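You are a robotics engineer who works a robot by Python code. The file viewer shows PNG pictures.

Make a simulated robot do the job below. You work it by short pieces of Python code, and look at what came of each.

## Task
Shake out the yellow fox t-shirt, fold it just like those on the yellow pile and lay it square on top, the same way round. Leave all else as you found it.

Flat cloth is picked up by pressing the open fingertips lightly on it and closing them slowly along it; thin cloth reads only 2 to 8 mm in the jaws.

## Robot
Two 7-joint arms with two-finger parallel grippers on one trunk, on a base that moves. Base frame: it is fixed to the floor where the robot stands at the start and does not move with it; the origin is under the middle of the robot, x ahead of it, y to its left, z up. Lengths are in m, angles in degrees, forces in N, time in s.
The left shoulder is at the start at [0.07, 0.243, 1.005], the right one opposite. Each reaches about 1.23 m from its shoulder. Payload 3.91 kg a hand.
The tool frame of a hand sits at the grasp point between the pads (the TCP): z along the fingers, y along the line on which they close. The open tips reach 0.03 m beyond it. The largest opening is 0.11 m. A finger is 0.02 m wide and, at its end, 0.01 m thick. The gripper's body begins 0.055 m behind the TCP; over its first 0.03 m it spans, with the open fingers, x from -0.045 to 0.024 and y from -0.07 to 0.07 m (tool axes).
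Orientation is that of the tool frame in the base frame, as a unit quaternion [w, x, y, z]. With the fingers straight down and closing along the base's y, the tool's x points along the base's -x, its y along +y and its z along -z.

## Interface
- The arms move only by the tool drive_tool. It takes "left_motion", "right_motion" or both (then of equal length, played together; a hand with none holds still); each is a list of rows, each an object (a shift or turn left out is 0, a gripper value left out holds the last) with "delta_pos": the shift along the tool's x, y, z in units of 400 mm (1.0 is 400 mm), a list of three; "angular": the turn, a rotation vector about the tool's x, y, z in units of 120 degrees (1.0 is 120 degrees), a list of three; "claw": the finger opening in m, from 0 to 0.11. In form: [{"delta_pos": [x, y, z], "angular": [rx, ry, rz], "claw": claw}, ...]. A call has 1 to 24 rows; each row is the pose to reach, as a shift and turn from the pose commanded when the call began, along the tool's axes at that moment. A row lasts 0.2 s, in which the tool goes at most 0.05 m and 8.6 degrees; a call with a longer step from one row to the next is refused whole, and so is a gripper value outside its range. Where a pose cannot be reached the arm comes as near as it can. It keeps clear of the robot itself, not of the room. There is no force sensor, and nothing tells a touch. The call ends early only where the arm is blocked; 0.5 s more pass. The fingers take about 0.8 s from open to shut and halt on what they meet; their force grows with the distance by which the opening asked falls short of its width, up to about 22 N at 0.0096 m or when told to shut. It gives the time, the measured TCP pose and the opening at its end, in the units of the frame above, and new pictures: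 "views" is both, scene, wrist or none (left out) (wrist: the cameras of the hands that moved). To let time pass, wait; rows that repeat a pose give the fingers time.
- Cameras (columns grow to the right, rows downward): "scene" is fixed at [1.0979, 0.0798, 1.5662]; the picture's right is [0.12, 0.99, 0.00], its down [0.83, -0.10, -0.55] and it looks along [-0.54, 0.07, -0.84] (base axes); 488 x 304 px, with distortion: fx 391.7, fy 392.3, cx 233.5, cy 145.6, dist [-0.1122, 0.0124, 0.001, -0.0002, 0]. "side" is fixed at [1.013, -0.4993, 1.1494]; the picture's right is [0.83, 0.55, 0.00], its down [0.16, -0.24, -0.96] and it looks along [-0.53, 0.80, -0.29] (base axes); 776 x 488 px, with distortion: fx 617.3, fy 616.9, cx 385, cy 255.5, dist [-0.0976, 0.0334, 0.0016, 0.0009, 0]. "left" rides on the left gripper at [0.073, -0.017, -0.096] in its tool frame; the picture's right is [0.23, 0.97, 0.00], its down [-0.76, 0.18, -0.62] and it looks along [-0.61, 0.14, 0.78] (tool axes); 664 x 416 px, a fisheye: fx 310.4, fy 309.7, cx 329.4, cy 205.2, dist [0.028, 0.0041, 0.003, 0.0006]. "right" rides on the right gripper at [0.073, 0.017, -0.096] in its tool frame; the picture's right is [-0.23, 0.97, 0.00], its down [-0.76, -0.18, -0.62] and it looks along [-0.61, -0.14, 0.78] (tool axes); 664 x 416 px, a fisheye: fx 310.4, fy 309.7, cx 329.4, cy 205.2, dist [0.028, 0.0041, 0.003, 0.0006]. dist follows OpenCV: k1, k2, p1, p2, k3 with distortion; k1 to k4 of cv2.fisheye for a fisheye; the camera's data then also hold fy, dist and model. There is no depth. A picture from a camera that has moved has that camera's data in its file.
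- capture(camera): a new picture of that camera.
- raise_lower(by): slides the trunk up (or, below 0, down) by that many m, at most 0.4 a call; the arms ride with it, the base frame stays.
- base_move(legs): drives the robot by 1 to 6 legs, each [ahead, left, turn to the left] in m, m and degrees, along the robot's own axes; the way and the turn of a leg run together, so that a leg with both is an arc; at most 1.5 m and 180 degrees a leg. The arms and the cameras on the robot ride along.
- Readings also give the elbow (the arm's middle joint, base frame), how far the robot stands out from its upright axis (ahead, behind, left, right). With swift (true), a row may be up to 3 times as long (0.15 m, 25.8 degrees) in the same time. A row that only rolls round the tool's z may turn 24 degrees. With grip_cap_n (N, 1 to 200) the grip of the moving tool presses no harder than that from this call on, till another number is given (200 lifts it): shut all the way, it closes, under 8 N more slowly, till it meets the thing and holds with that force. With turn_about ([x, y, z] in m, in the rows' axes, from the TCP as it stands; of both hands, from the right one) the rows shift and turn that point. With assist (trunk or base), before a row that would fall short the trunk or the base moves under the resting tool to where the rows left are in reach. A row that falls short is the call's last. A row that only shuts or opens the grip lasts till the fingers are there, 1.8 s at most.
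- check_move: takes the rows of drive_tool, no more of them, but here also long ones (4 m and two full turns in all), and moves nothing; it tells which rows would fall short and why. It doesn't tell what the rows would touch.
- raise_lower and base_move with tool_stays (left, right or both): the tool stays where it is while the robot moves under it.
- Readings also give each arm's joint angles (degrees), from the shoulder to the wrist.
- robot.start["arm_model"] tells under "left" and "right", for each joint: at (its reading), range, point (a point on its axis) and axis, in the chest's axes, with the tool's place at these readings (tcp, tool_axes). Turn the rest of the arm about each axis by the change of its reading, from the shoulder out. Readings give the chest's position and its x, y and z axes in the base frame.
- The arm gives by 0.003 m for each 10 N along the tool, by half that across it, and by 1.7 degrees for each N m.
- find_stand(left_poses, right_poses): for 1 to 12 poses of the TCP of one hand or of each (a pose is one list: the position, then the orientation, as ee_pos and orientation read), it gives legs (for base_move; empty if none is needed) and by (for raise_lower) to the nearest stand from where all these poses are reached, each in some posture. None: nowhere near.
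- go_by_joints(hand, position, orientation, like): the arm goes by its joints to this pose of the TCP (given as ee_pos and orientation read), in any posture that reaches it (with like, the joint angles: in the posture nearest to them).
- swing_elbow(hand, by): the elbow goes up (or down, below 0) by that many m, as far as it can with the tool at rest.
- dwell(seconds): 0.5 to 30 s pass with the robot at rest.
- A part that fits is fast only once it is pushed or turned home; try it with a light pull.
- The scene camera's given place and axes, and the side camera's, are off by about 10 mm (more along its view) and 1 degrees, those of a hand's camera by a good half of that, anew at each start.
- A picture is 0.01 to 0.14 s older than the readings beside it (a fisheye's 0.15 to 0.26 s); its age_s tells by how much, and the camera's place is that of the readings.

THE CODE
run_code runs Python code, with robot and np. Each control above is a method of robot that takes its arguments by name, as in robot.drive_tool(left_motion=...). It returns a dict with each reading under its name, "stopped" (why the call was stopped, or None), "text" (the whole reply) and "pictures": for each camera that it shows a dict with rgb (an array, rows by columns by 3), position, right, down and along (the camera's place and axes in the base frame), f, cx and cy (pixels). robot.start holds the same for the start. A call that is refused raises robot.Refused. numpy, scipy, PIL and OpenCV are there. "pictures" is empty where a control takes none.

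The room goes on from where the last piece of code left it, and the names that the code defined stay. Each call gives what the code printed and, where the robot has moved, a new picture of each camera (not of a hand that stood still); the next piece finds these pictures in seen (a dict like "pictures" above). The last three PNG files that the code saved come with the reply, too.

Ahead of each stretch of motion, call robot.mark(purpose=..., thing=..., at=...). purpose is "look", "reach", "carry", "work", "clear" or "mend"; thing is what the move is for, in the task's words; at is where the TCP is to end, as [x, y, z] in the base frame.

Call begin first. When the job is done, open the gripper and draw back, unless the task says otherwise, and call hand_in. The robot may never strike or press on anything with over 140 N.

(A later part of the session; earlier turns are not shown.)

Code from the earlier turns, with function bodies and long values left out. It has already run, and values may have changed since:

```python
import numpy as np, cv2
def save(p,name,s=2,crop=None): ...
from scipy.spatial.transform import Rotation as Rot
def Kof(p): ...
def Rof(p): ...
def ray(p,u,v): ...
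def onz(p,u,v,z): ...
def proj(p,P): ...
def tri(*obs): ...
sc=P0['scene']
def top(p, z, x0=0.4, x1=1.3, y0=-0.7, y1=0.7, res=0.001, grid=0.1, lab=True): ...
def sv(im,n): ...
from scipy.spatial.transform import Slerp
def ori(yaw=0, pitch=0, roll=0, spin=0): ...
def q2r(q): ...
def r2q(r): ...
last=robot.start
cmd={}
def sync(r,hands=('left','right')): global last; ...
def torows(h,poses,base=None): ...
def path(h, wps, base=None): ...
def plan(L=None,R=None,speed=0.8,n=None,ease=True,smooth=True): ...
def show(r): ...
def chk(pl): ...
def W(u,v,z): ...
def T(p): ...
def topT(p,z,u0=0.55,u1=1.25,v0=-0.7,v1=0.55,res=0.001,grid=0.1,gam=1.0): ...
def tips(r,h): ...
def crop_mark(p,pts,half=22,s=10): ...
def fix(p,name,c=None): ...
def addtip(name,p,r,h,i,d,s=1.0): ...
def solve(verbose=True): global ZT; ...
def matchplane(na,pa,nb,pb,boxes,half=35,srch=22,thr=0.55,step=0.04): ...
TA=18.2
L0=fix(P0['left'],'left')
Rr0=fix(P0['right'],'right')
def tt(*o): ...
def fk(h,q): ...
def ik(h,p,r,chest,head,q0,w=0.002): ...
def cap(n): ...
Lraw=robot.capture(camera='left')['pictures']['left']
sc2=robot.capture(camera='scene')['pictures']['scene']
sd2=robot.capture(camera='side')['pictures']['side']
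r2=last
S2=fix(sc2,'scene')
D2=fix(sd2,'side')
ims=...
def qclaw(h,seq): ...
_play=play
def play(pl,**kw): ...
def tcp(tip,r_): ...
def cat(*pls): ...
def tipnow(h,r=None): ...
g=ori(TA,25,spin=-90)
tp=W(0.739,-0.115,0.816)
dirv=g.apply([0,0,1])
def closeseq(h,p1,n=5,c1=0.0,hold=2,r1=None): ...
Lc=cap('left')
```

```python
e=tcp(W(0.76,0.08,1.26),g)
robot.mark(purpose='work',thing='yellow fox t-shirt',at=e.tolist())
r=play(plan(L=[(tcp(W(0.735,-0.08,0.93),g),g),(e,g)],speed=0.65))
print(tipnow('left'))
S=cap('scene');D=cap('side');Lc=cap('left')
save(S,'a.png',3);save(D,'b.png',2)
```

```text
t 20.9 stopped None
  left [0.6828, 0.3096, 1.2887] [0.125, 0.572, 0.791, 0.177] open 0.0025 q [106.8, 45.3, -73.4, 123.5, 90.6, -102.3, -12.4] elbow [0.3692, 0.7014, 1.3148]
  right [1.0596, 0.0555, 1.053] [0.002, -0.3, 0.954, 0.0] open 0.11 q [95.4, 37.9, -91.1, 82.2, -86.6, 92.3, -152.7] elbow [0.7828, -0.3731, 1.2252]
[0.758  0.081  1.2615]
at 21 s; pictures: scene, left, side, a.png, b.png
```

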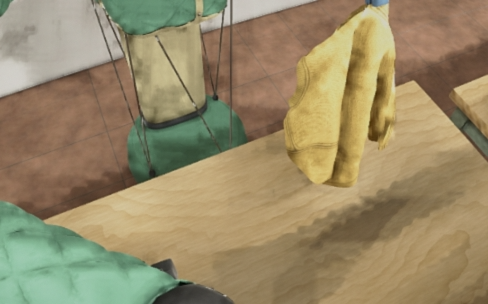

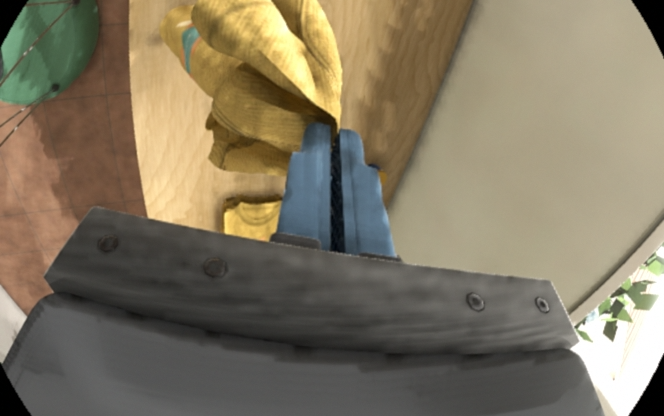

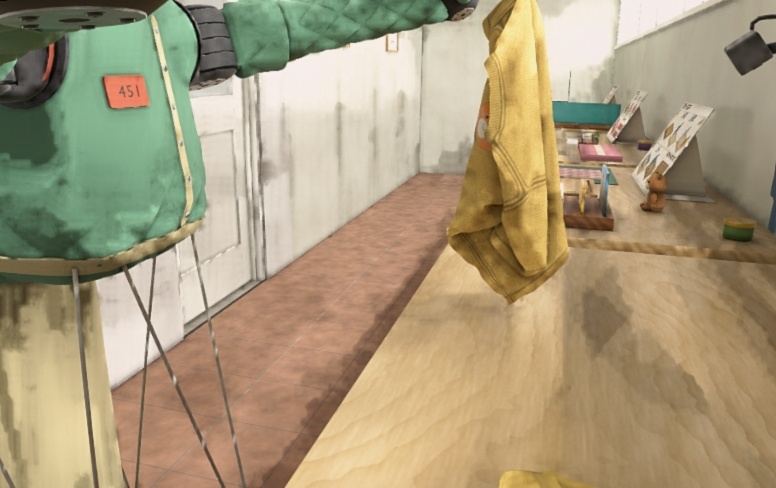

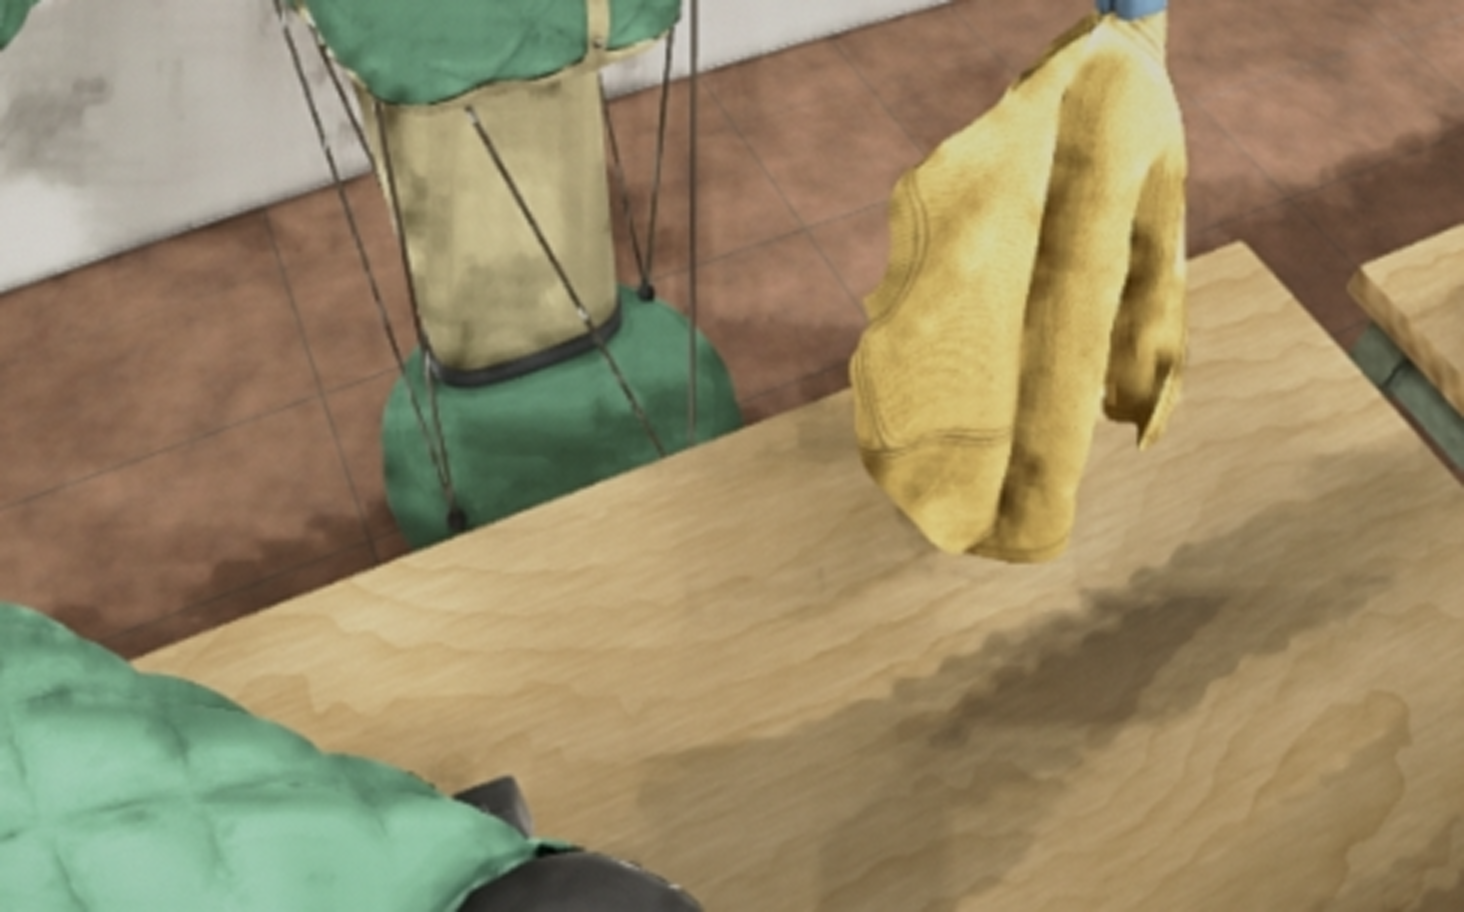

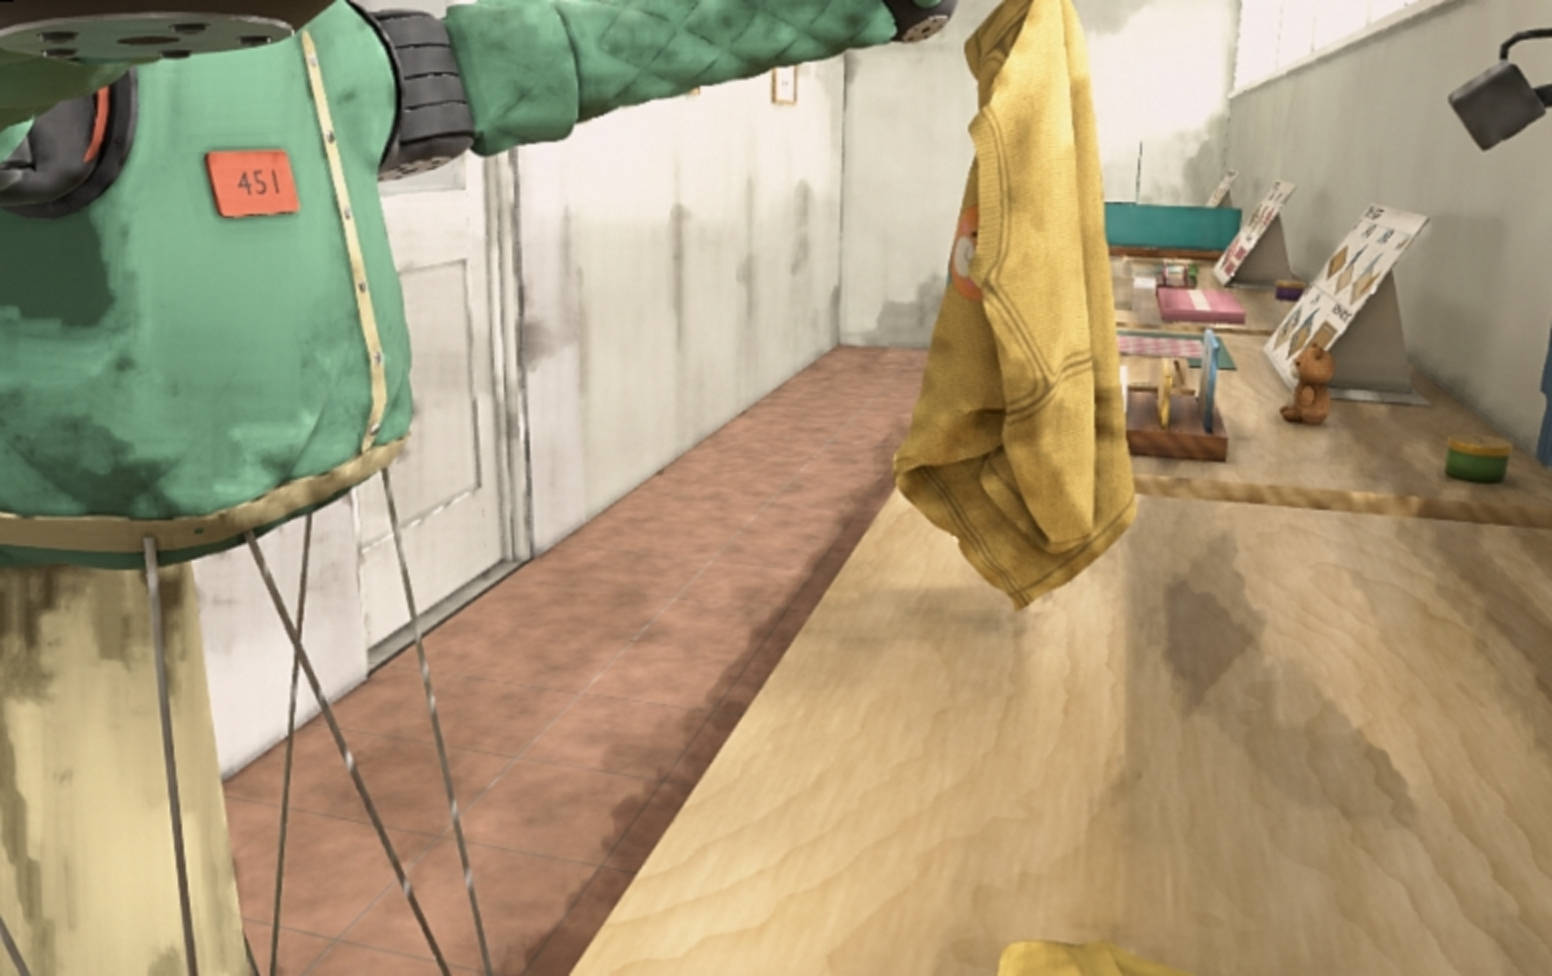

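```python
S=cap('scene');D=cap('side');Lc=cap('left')
save(S,'a.png',8,(270,40,400,195));save(D,'b.png',6,(440,40,590,260));save(Lc,'c.png',5,(150,0,370,250))
```

```text
at 25 s; pictures: a.png, b.png, c.png
```

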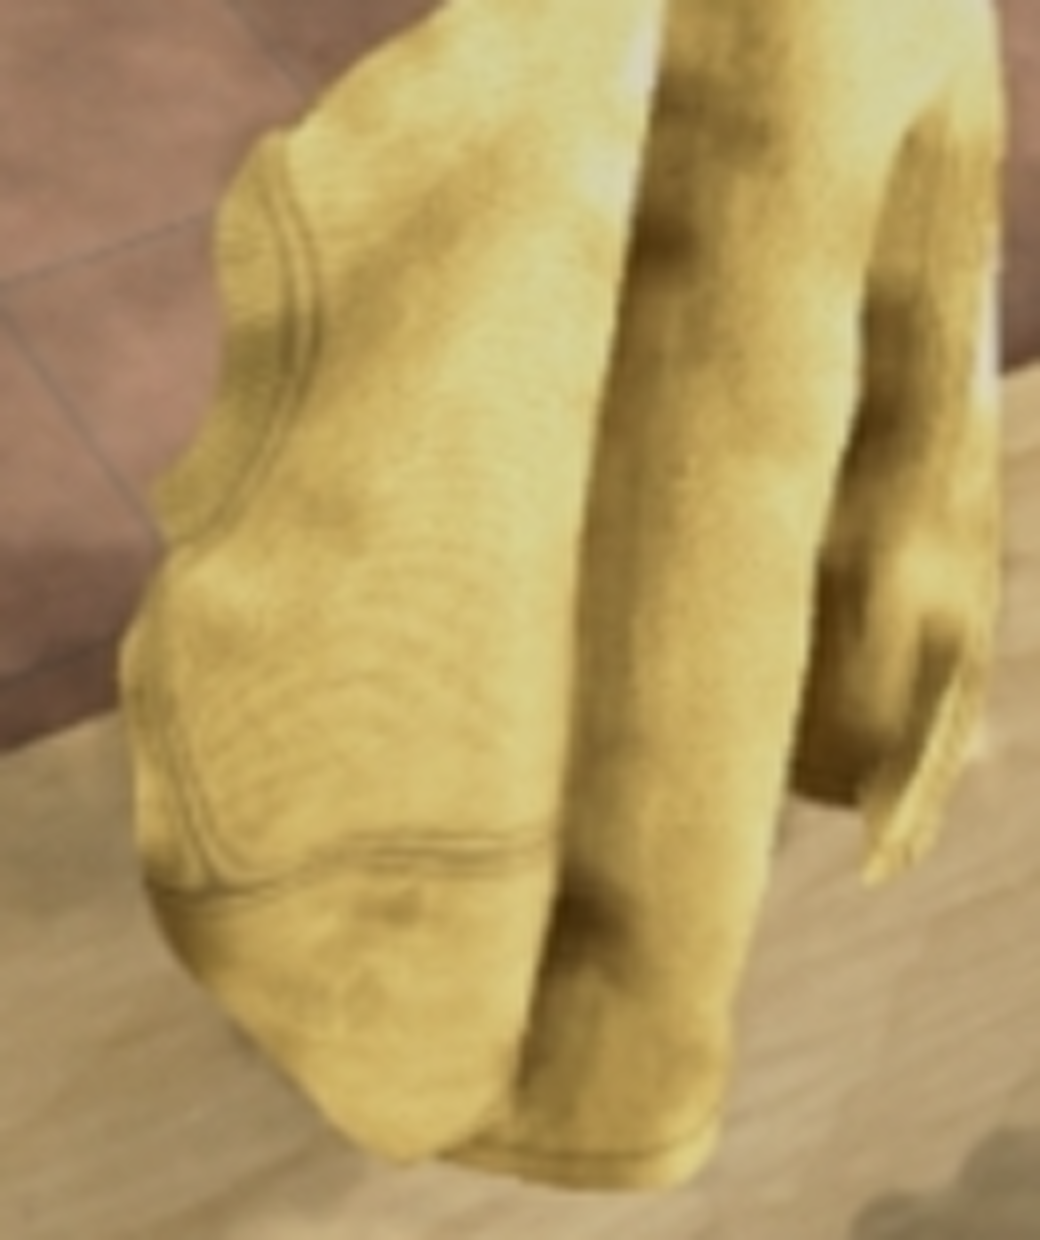

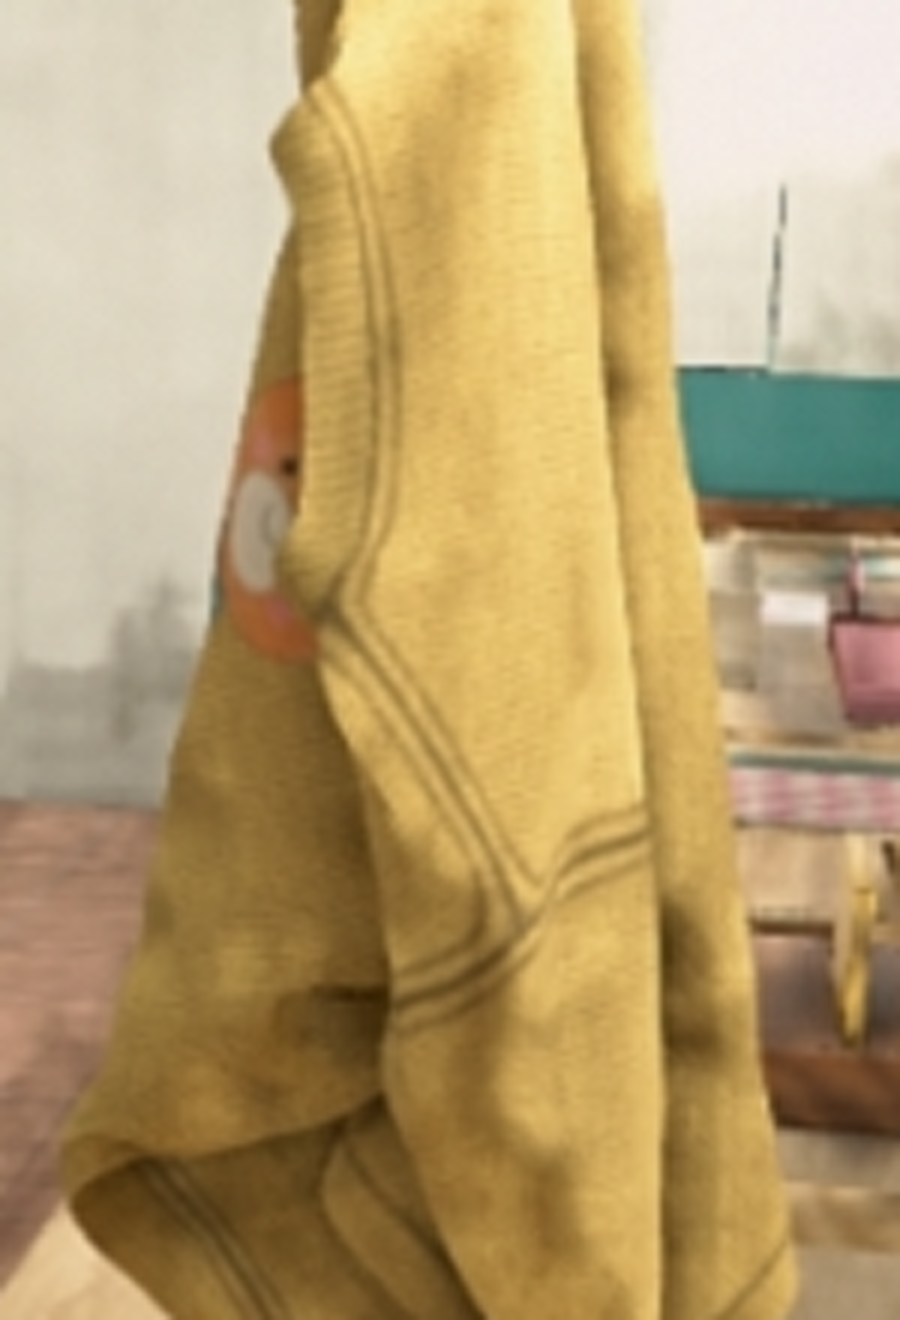

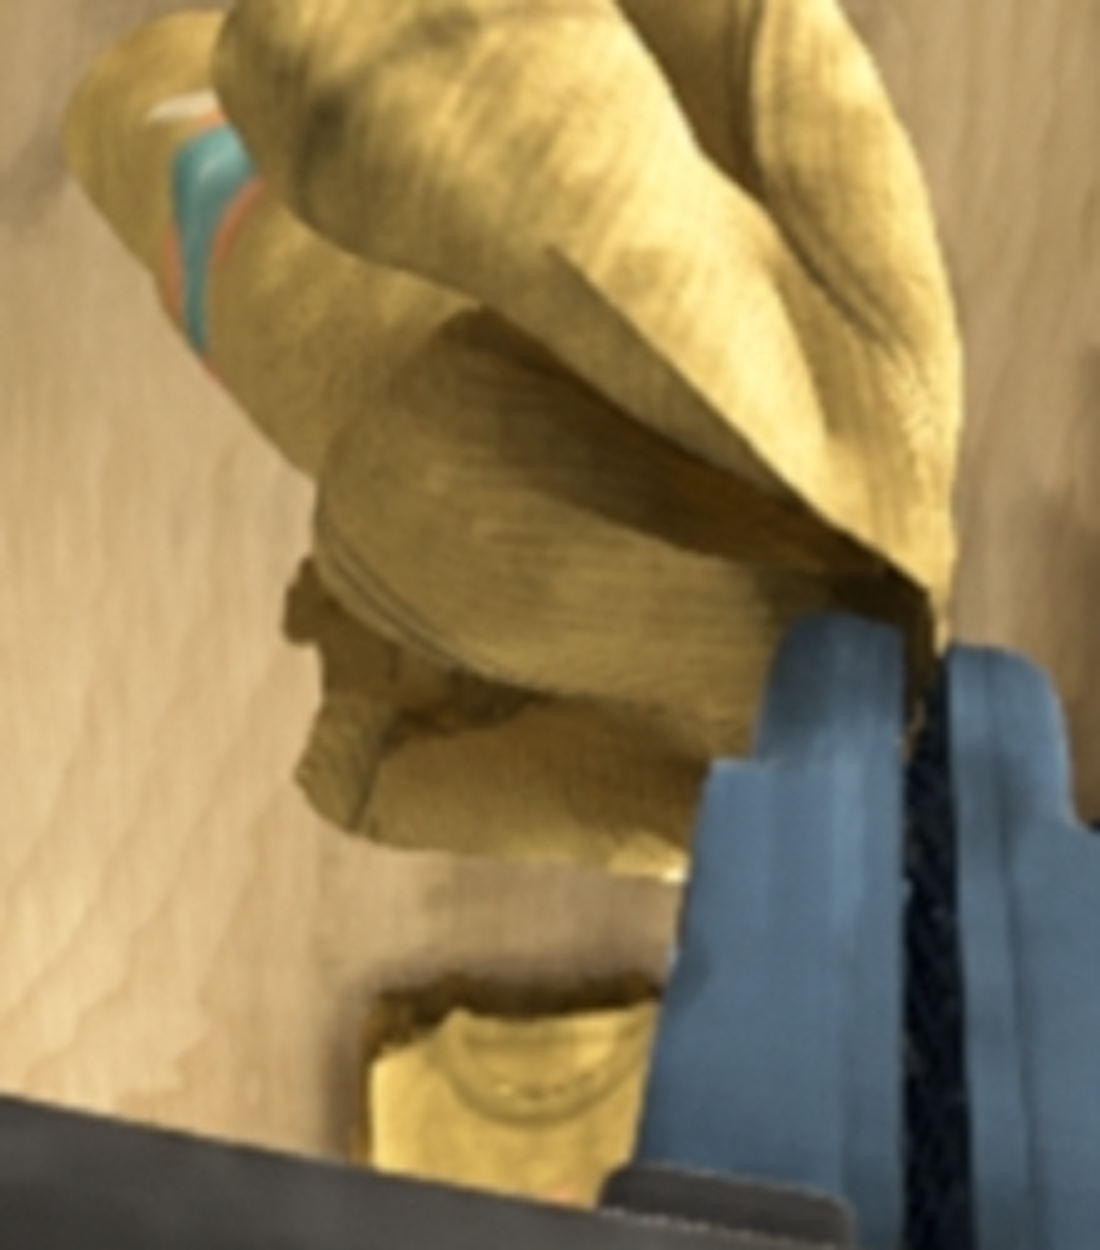

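```python
def cp(p,x,y,s,o): return (p,o[0]+x/s-0.5,o[1]+y/s-0.5)
so=(270,40);do=(440,40)
for n,a,b in (('junction',(212,888),(528,922)),('neckB base',(172,548),(335,607)),('neckB tip',(152,497),(277,568)),('neckA base',(280,135),(312,88)),('seam back',(555,845),(650,825)),('seam front',(148,880),(392,1005))):
    print(n,tt(cp(S,*a,8,so),cp(D,*b,6,do)))
S_=cap('scene');D_=cap('side')
print(np.abs(D_['rgb'].astype(int)-D['rgb'])[40:300,440:590].mean(),np.abs(D_['rgb'].astype(int)-D['rgb'])[300:,440:590].mean())
a=np.stack([D['rgb'][...,2],D_['rgb'][...,2],D_['rgb'][...,2]],-1); save(a,'a.png',3,(400,0,620,320))
```

```text
junction (array([ 0.781, -0.014,  1.   ]), [0.0009, 0.0009])
neckB base (array([ 0.736, -0.007,  1.062]), [0.0013, 0.0013])
neckB tip (array([ 0.725, -0.008,  1.069]), [0.0002, 0.0002])
neckA base (array([0.726, 0.006, 1.166]), [0.0, 0.0])
seam back (array([0.805, 0.056, 1.01 ]), [0.0007, 0.0007])
seam front (array([ 0.758, -0.015,  0.979]), [0.0031, 0.0031])
6.807786324786325 1.0427541371158393
at 25 s; pictures: a.png
```

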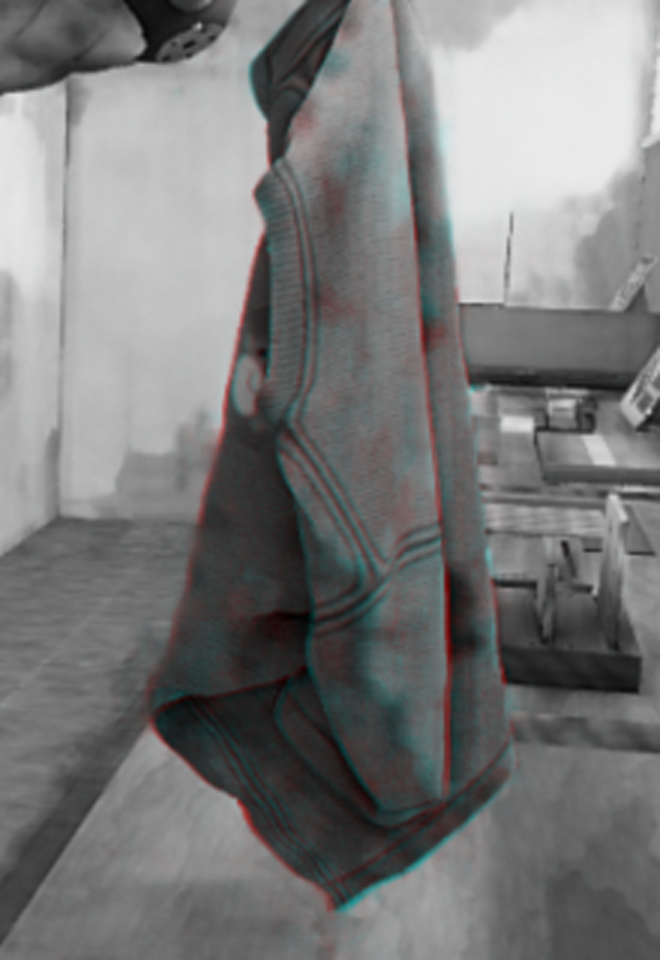

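```python
def frame(zdir,xhint):
    # tool z and rough tool x given in table axes
    z=W(*zdir);z/=np.linalg.norm(z);x=W(*xhint);x-=z*(x@z);x/=np.linalg.norm(x)
    return Rot.from_matrix(np.stack([x,np.cross(z,x),z],1))
gB=frame((0.1,1,-0.12),(-0.35,0,1))
pre=tcp(W(0.772,-0.085,1.008),gB)
pl=plan(R=[(pre,gB,0.07)])
_=chk(pl)
ch=np.array(last['chest position']); print(ik('right',pre,gB,ch,17.9,np.array(last['right_joint angles'])))
```

```text
19 rows: every row is in reach
(array([ 67.,  57., -81., 120., -28.,  22., -99.]), np.float64(0.0), np.float64(0.0), array([ 0.6908859 , -0.53881355,  1.06439641]))
at 25 s; pictures: scene, side
```

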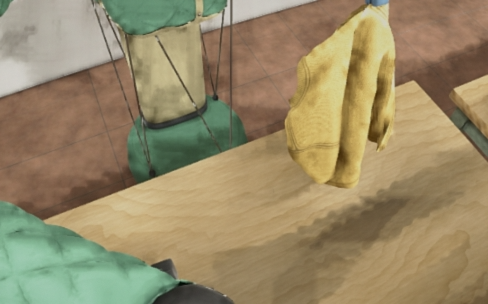

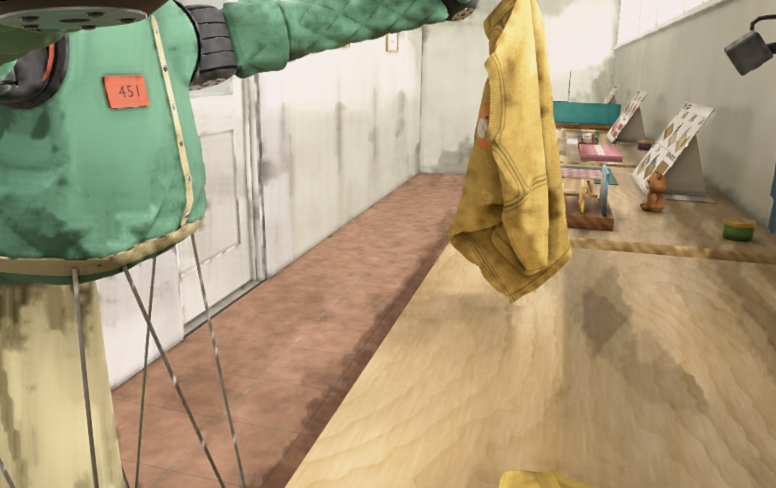

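```python
robot.mark(purpose='reach',thing='other shoulder of the yellow fox t-shirt',at=tcp(W(0.778,0.012,1.0),gB).tolist())
r=play(pl); print(tipnow('right'))
Rc=cap('right');S=cap('scene');Lc=cap('left');save(Rc,'a.png',4,(170,0,490,290));save(S,'b.png',8,(250,40,400,195))
```

```text
t 30.2 stopped None
  left [0.684, 0.3096, 1.2888] [0.125, 0.572, 0.791, 0.177] open 0.0025 q [106.7, 45.2, -73.5, 123.2, 90.5, -102.2, -12.6] elbow [0.3714, 0.6987, 1.3115]
  right [0.7651, 0.1325, 1.013] [-0.439, 0.362, 0.655, 0.497] open 0.0703 q [62.3, 56.4, -73.9, 121.1, -37.5, 23.6, -90.2] elbow [0.6758, -0.5401, 1.0393]
[ 0.7712 -0.0835  1.0094]
at 30 s; pictures: scene, right, side, a.png, b.png
```

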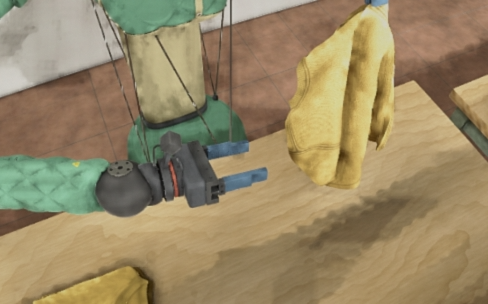

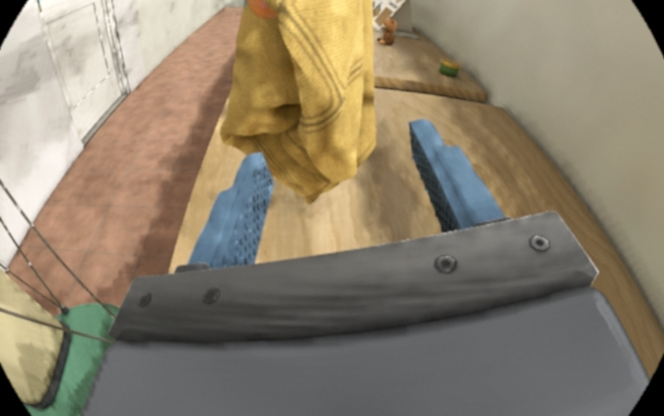

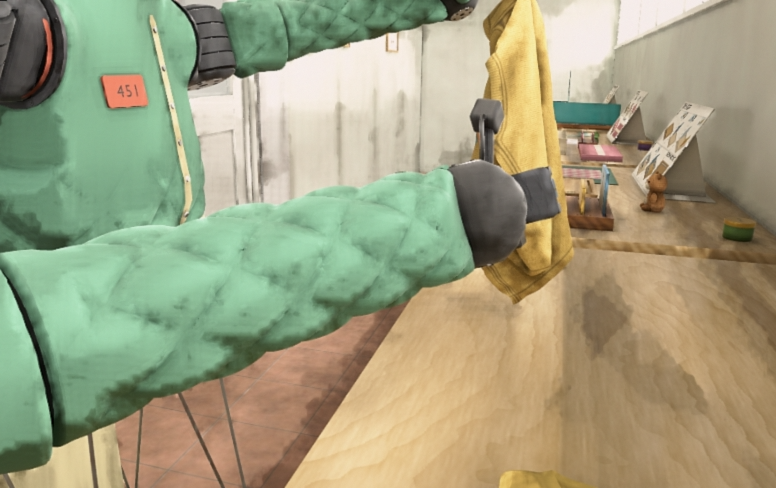

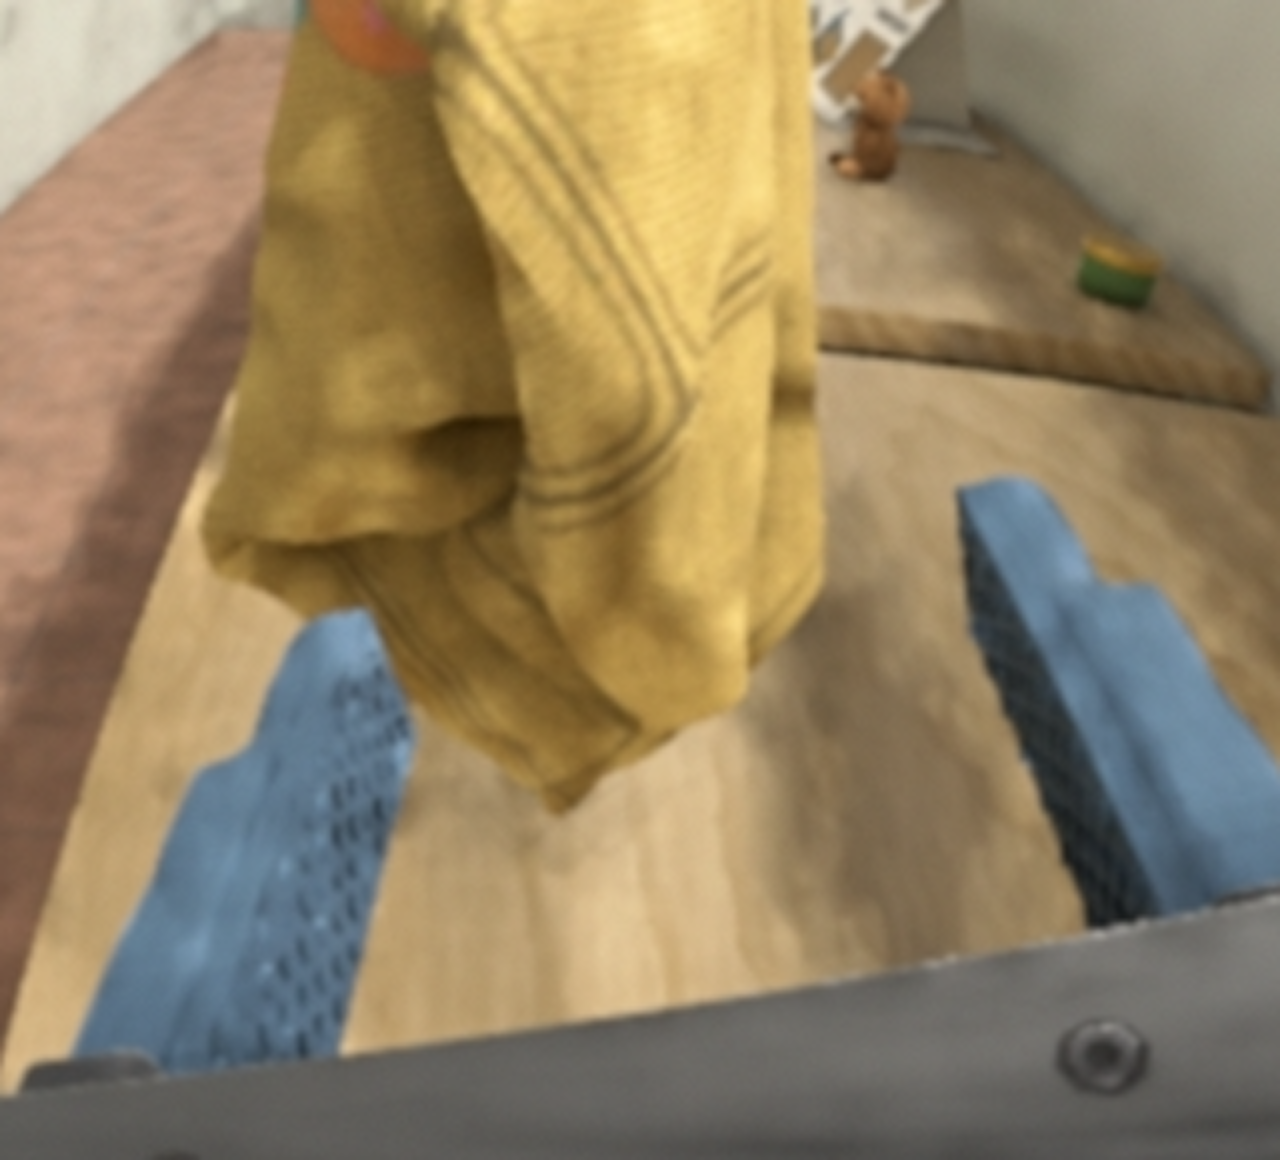

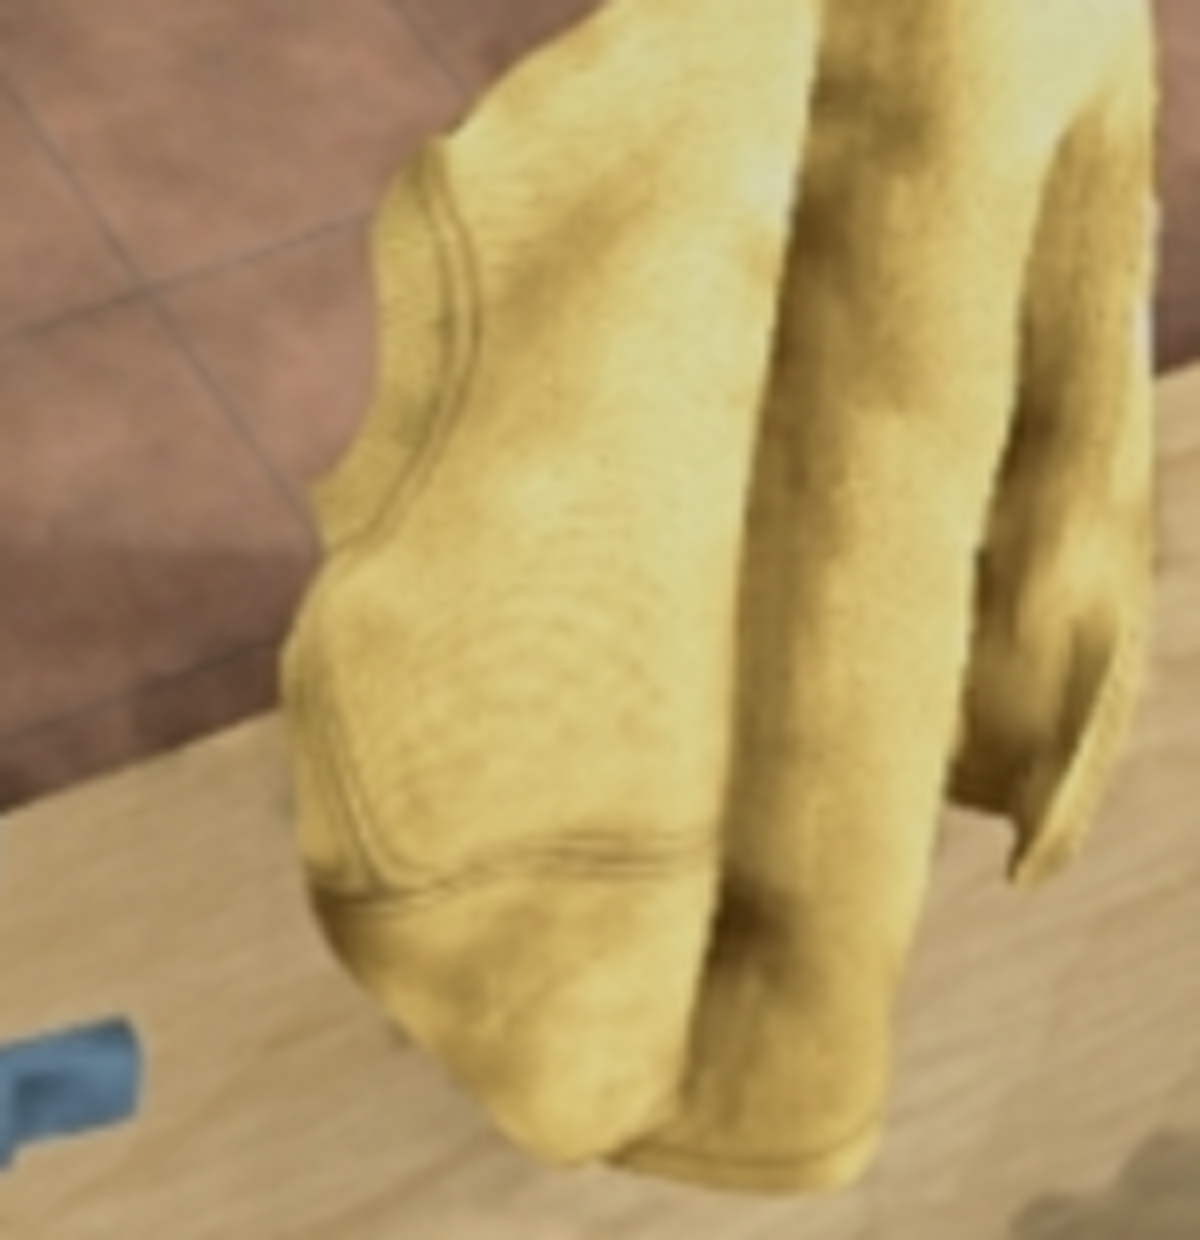

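```python
ro=(170,0);so=(250,40)
J,e=tri(cp(S,378,893,8,so),cp(Rc,692,398,4,ro)); print(T(J),e)
print(tt(cp(S,335,552,8,so),cp(Rc,450,35,4,ro)))
print(tt(cp(S,715,850,8,so),cp(Rc,770,265,4,ro)))
gB=frame((-0.28,1,-0.15),(-0.4,0,1)); zb=gB.apply([0,0,1])
tipB=J+W(-0.008,0,0.003)+0.027*zb
print(T(tipB))
pl=plan(R=[(tcp(tipB-0.045*zb,gB),gB,0.075),(tcp(tipB,gB),gB,0.075)],speed=0.6)
r=play(pl); print(tipnow('right'))
Rc=cap('right');S=cap('scene');save(Rc,'a.png',4,(170,0,490,290));save(S,'b.png',8,(250,40,400,195))
```

```text
[ 0.78311488 -0.01442216  1.00426813] [0.0003, 0.0003]
(array([ 0.739, -0.008,  1.062]), [0.0024, 0.0024])
(array([0.807, 0.056, 1.006]), [0.0018, 0.0018])
[0.76790965 0.0113108  1.00340819]
t 32.6 stopped None
  left [0.684, 0.3108, 1.2886] [0.126, 0.572, 0.791, 0.176] open 0.0025 q [106.8, 45.3, -73.5, 123.3, 90.6, -102.3, -12.5] elbow [0.3714, 0.6987, 1.3115]
  right [0.7423, 0.2259, 1.0076] [-0.51, 0.229, 0.721, 0.409] open 0.0753 q [64.5, 42.2, -73.7, 110.1, -36.0, 43.3, -94.9] elbow [0.7374, -0.4234, 1.0114]
[0.7678 0.0114 1.0033]
at 33 s; pictures: scene, right, side, a.png, b.png
```

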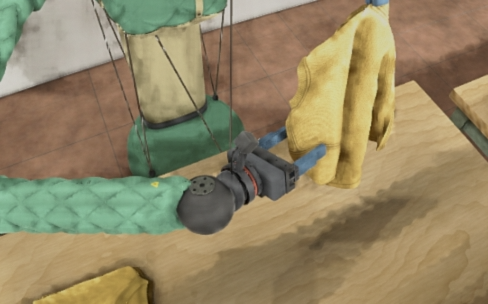

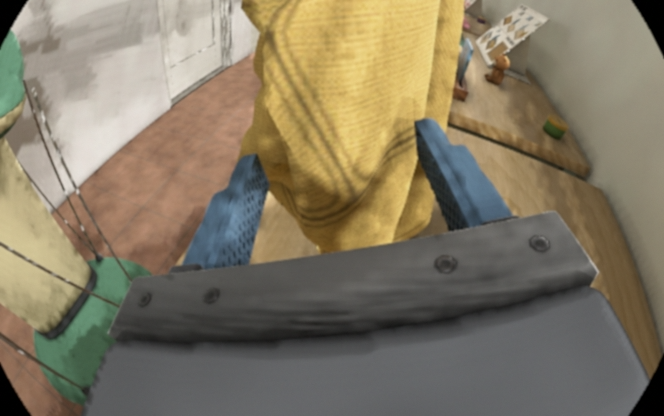

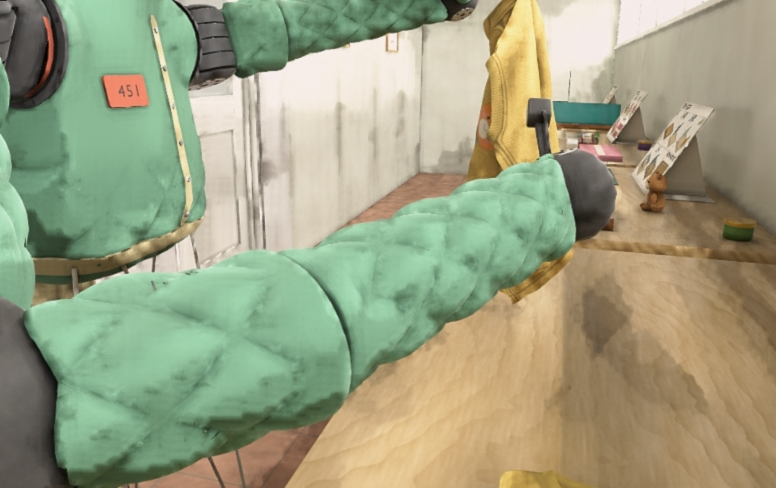

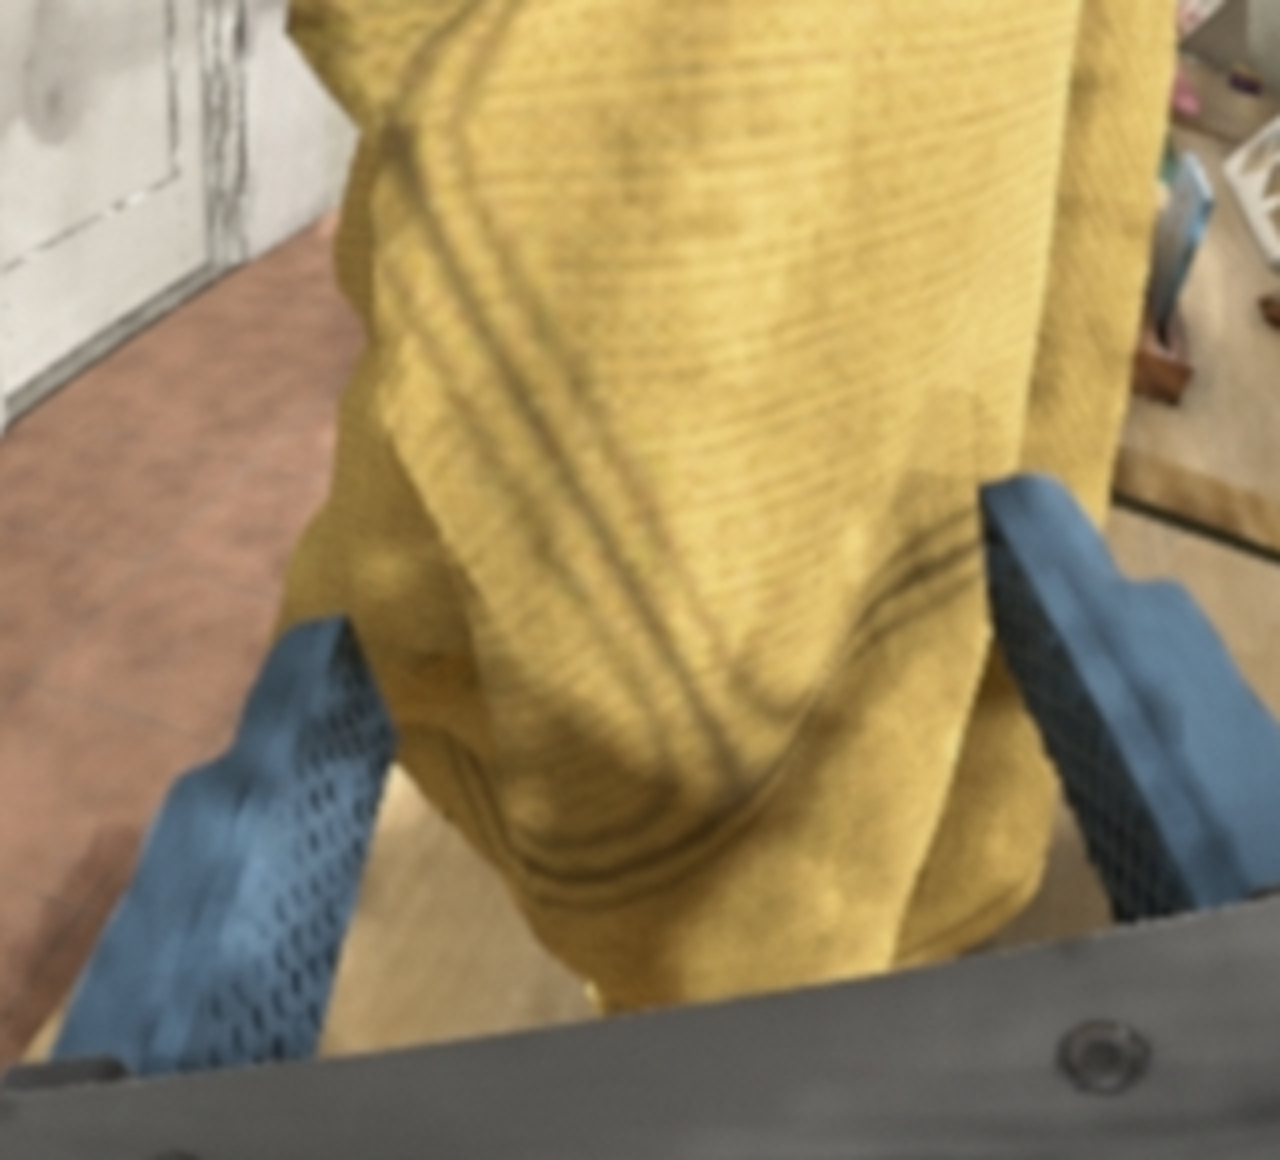

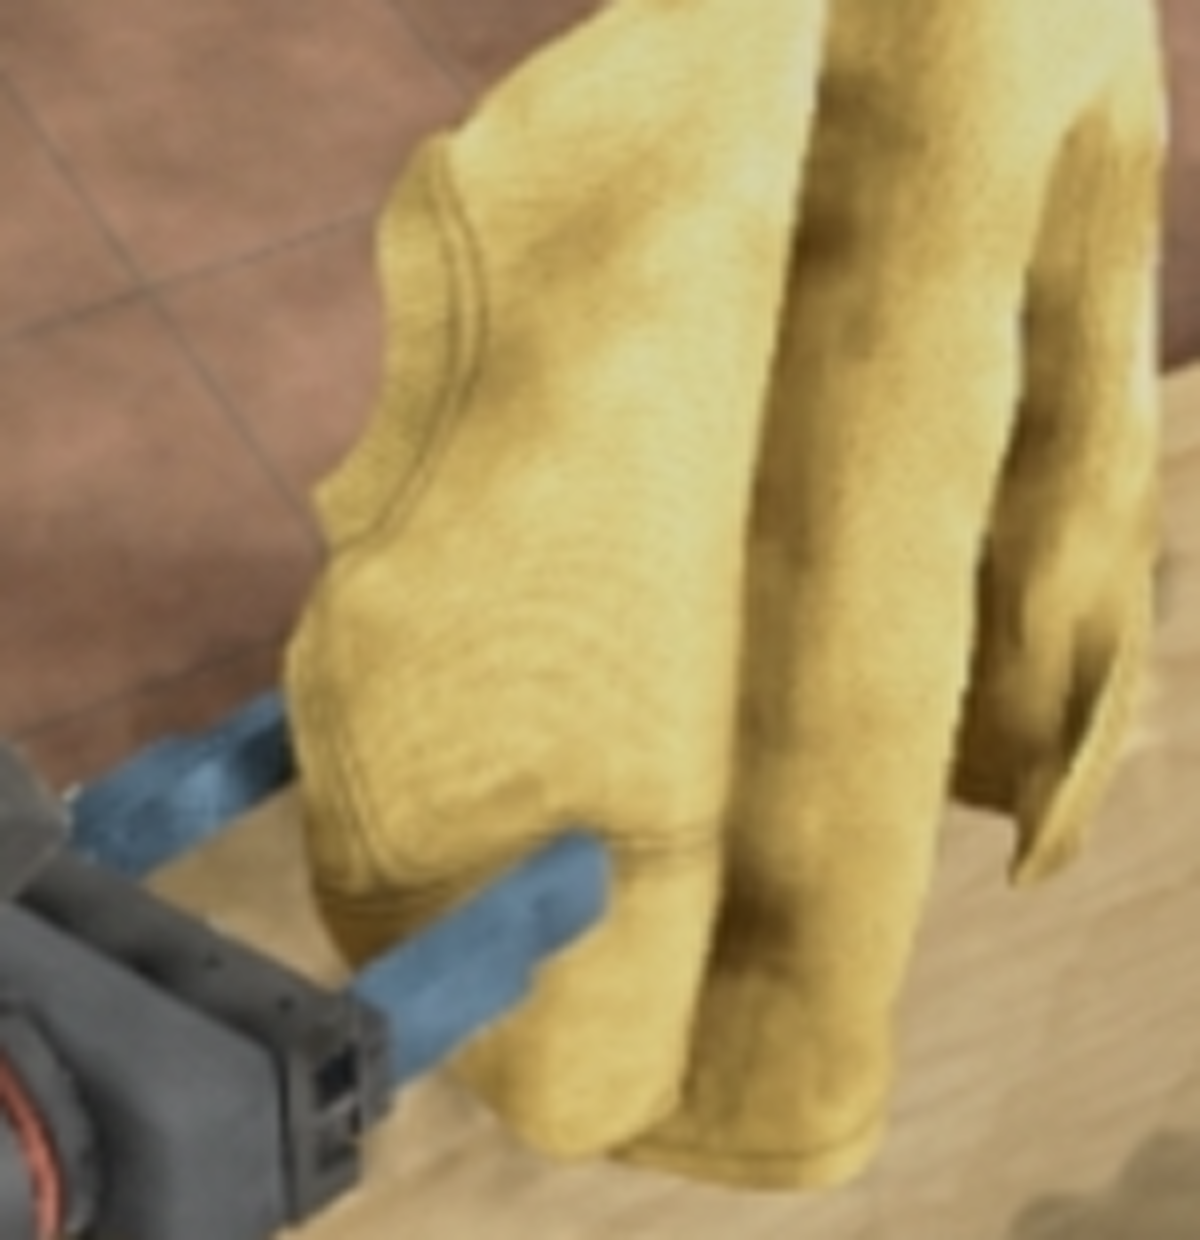

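```python
r=play({'right':closeseq('right',cmd['right']['p'],5,hold=1)})
Rc=cap('right');S=cap('scene');save(Rc,'a.png',4,(170,0,490,290));save(S,'b.png',8,(250,40,400,195))
```

```text
t 35.8 stopped None
  left [0.6841, 0.3106, 1.2886] [0.126, 0.572, 0.791, 0.176] open 0.0025 q [106.8, 45.3, -73.5, 123.3, 90.6, -102.3, -12.5] elbow [0.3714, 0.6987, 1.3115]
  right [0.7424, 0.226, 1.0076] [-0.511, 0.229, 0.72, 0.41] open 0.0028 q [64.4, 42.1, -73.5, 110.0, -35.9, 43.4, -94.9] elbow [0.7394, -0.423, 1.012]
at 36 s; pictures: scene, right, side, a.png, b.png
```

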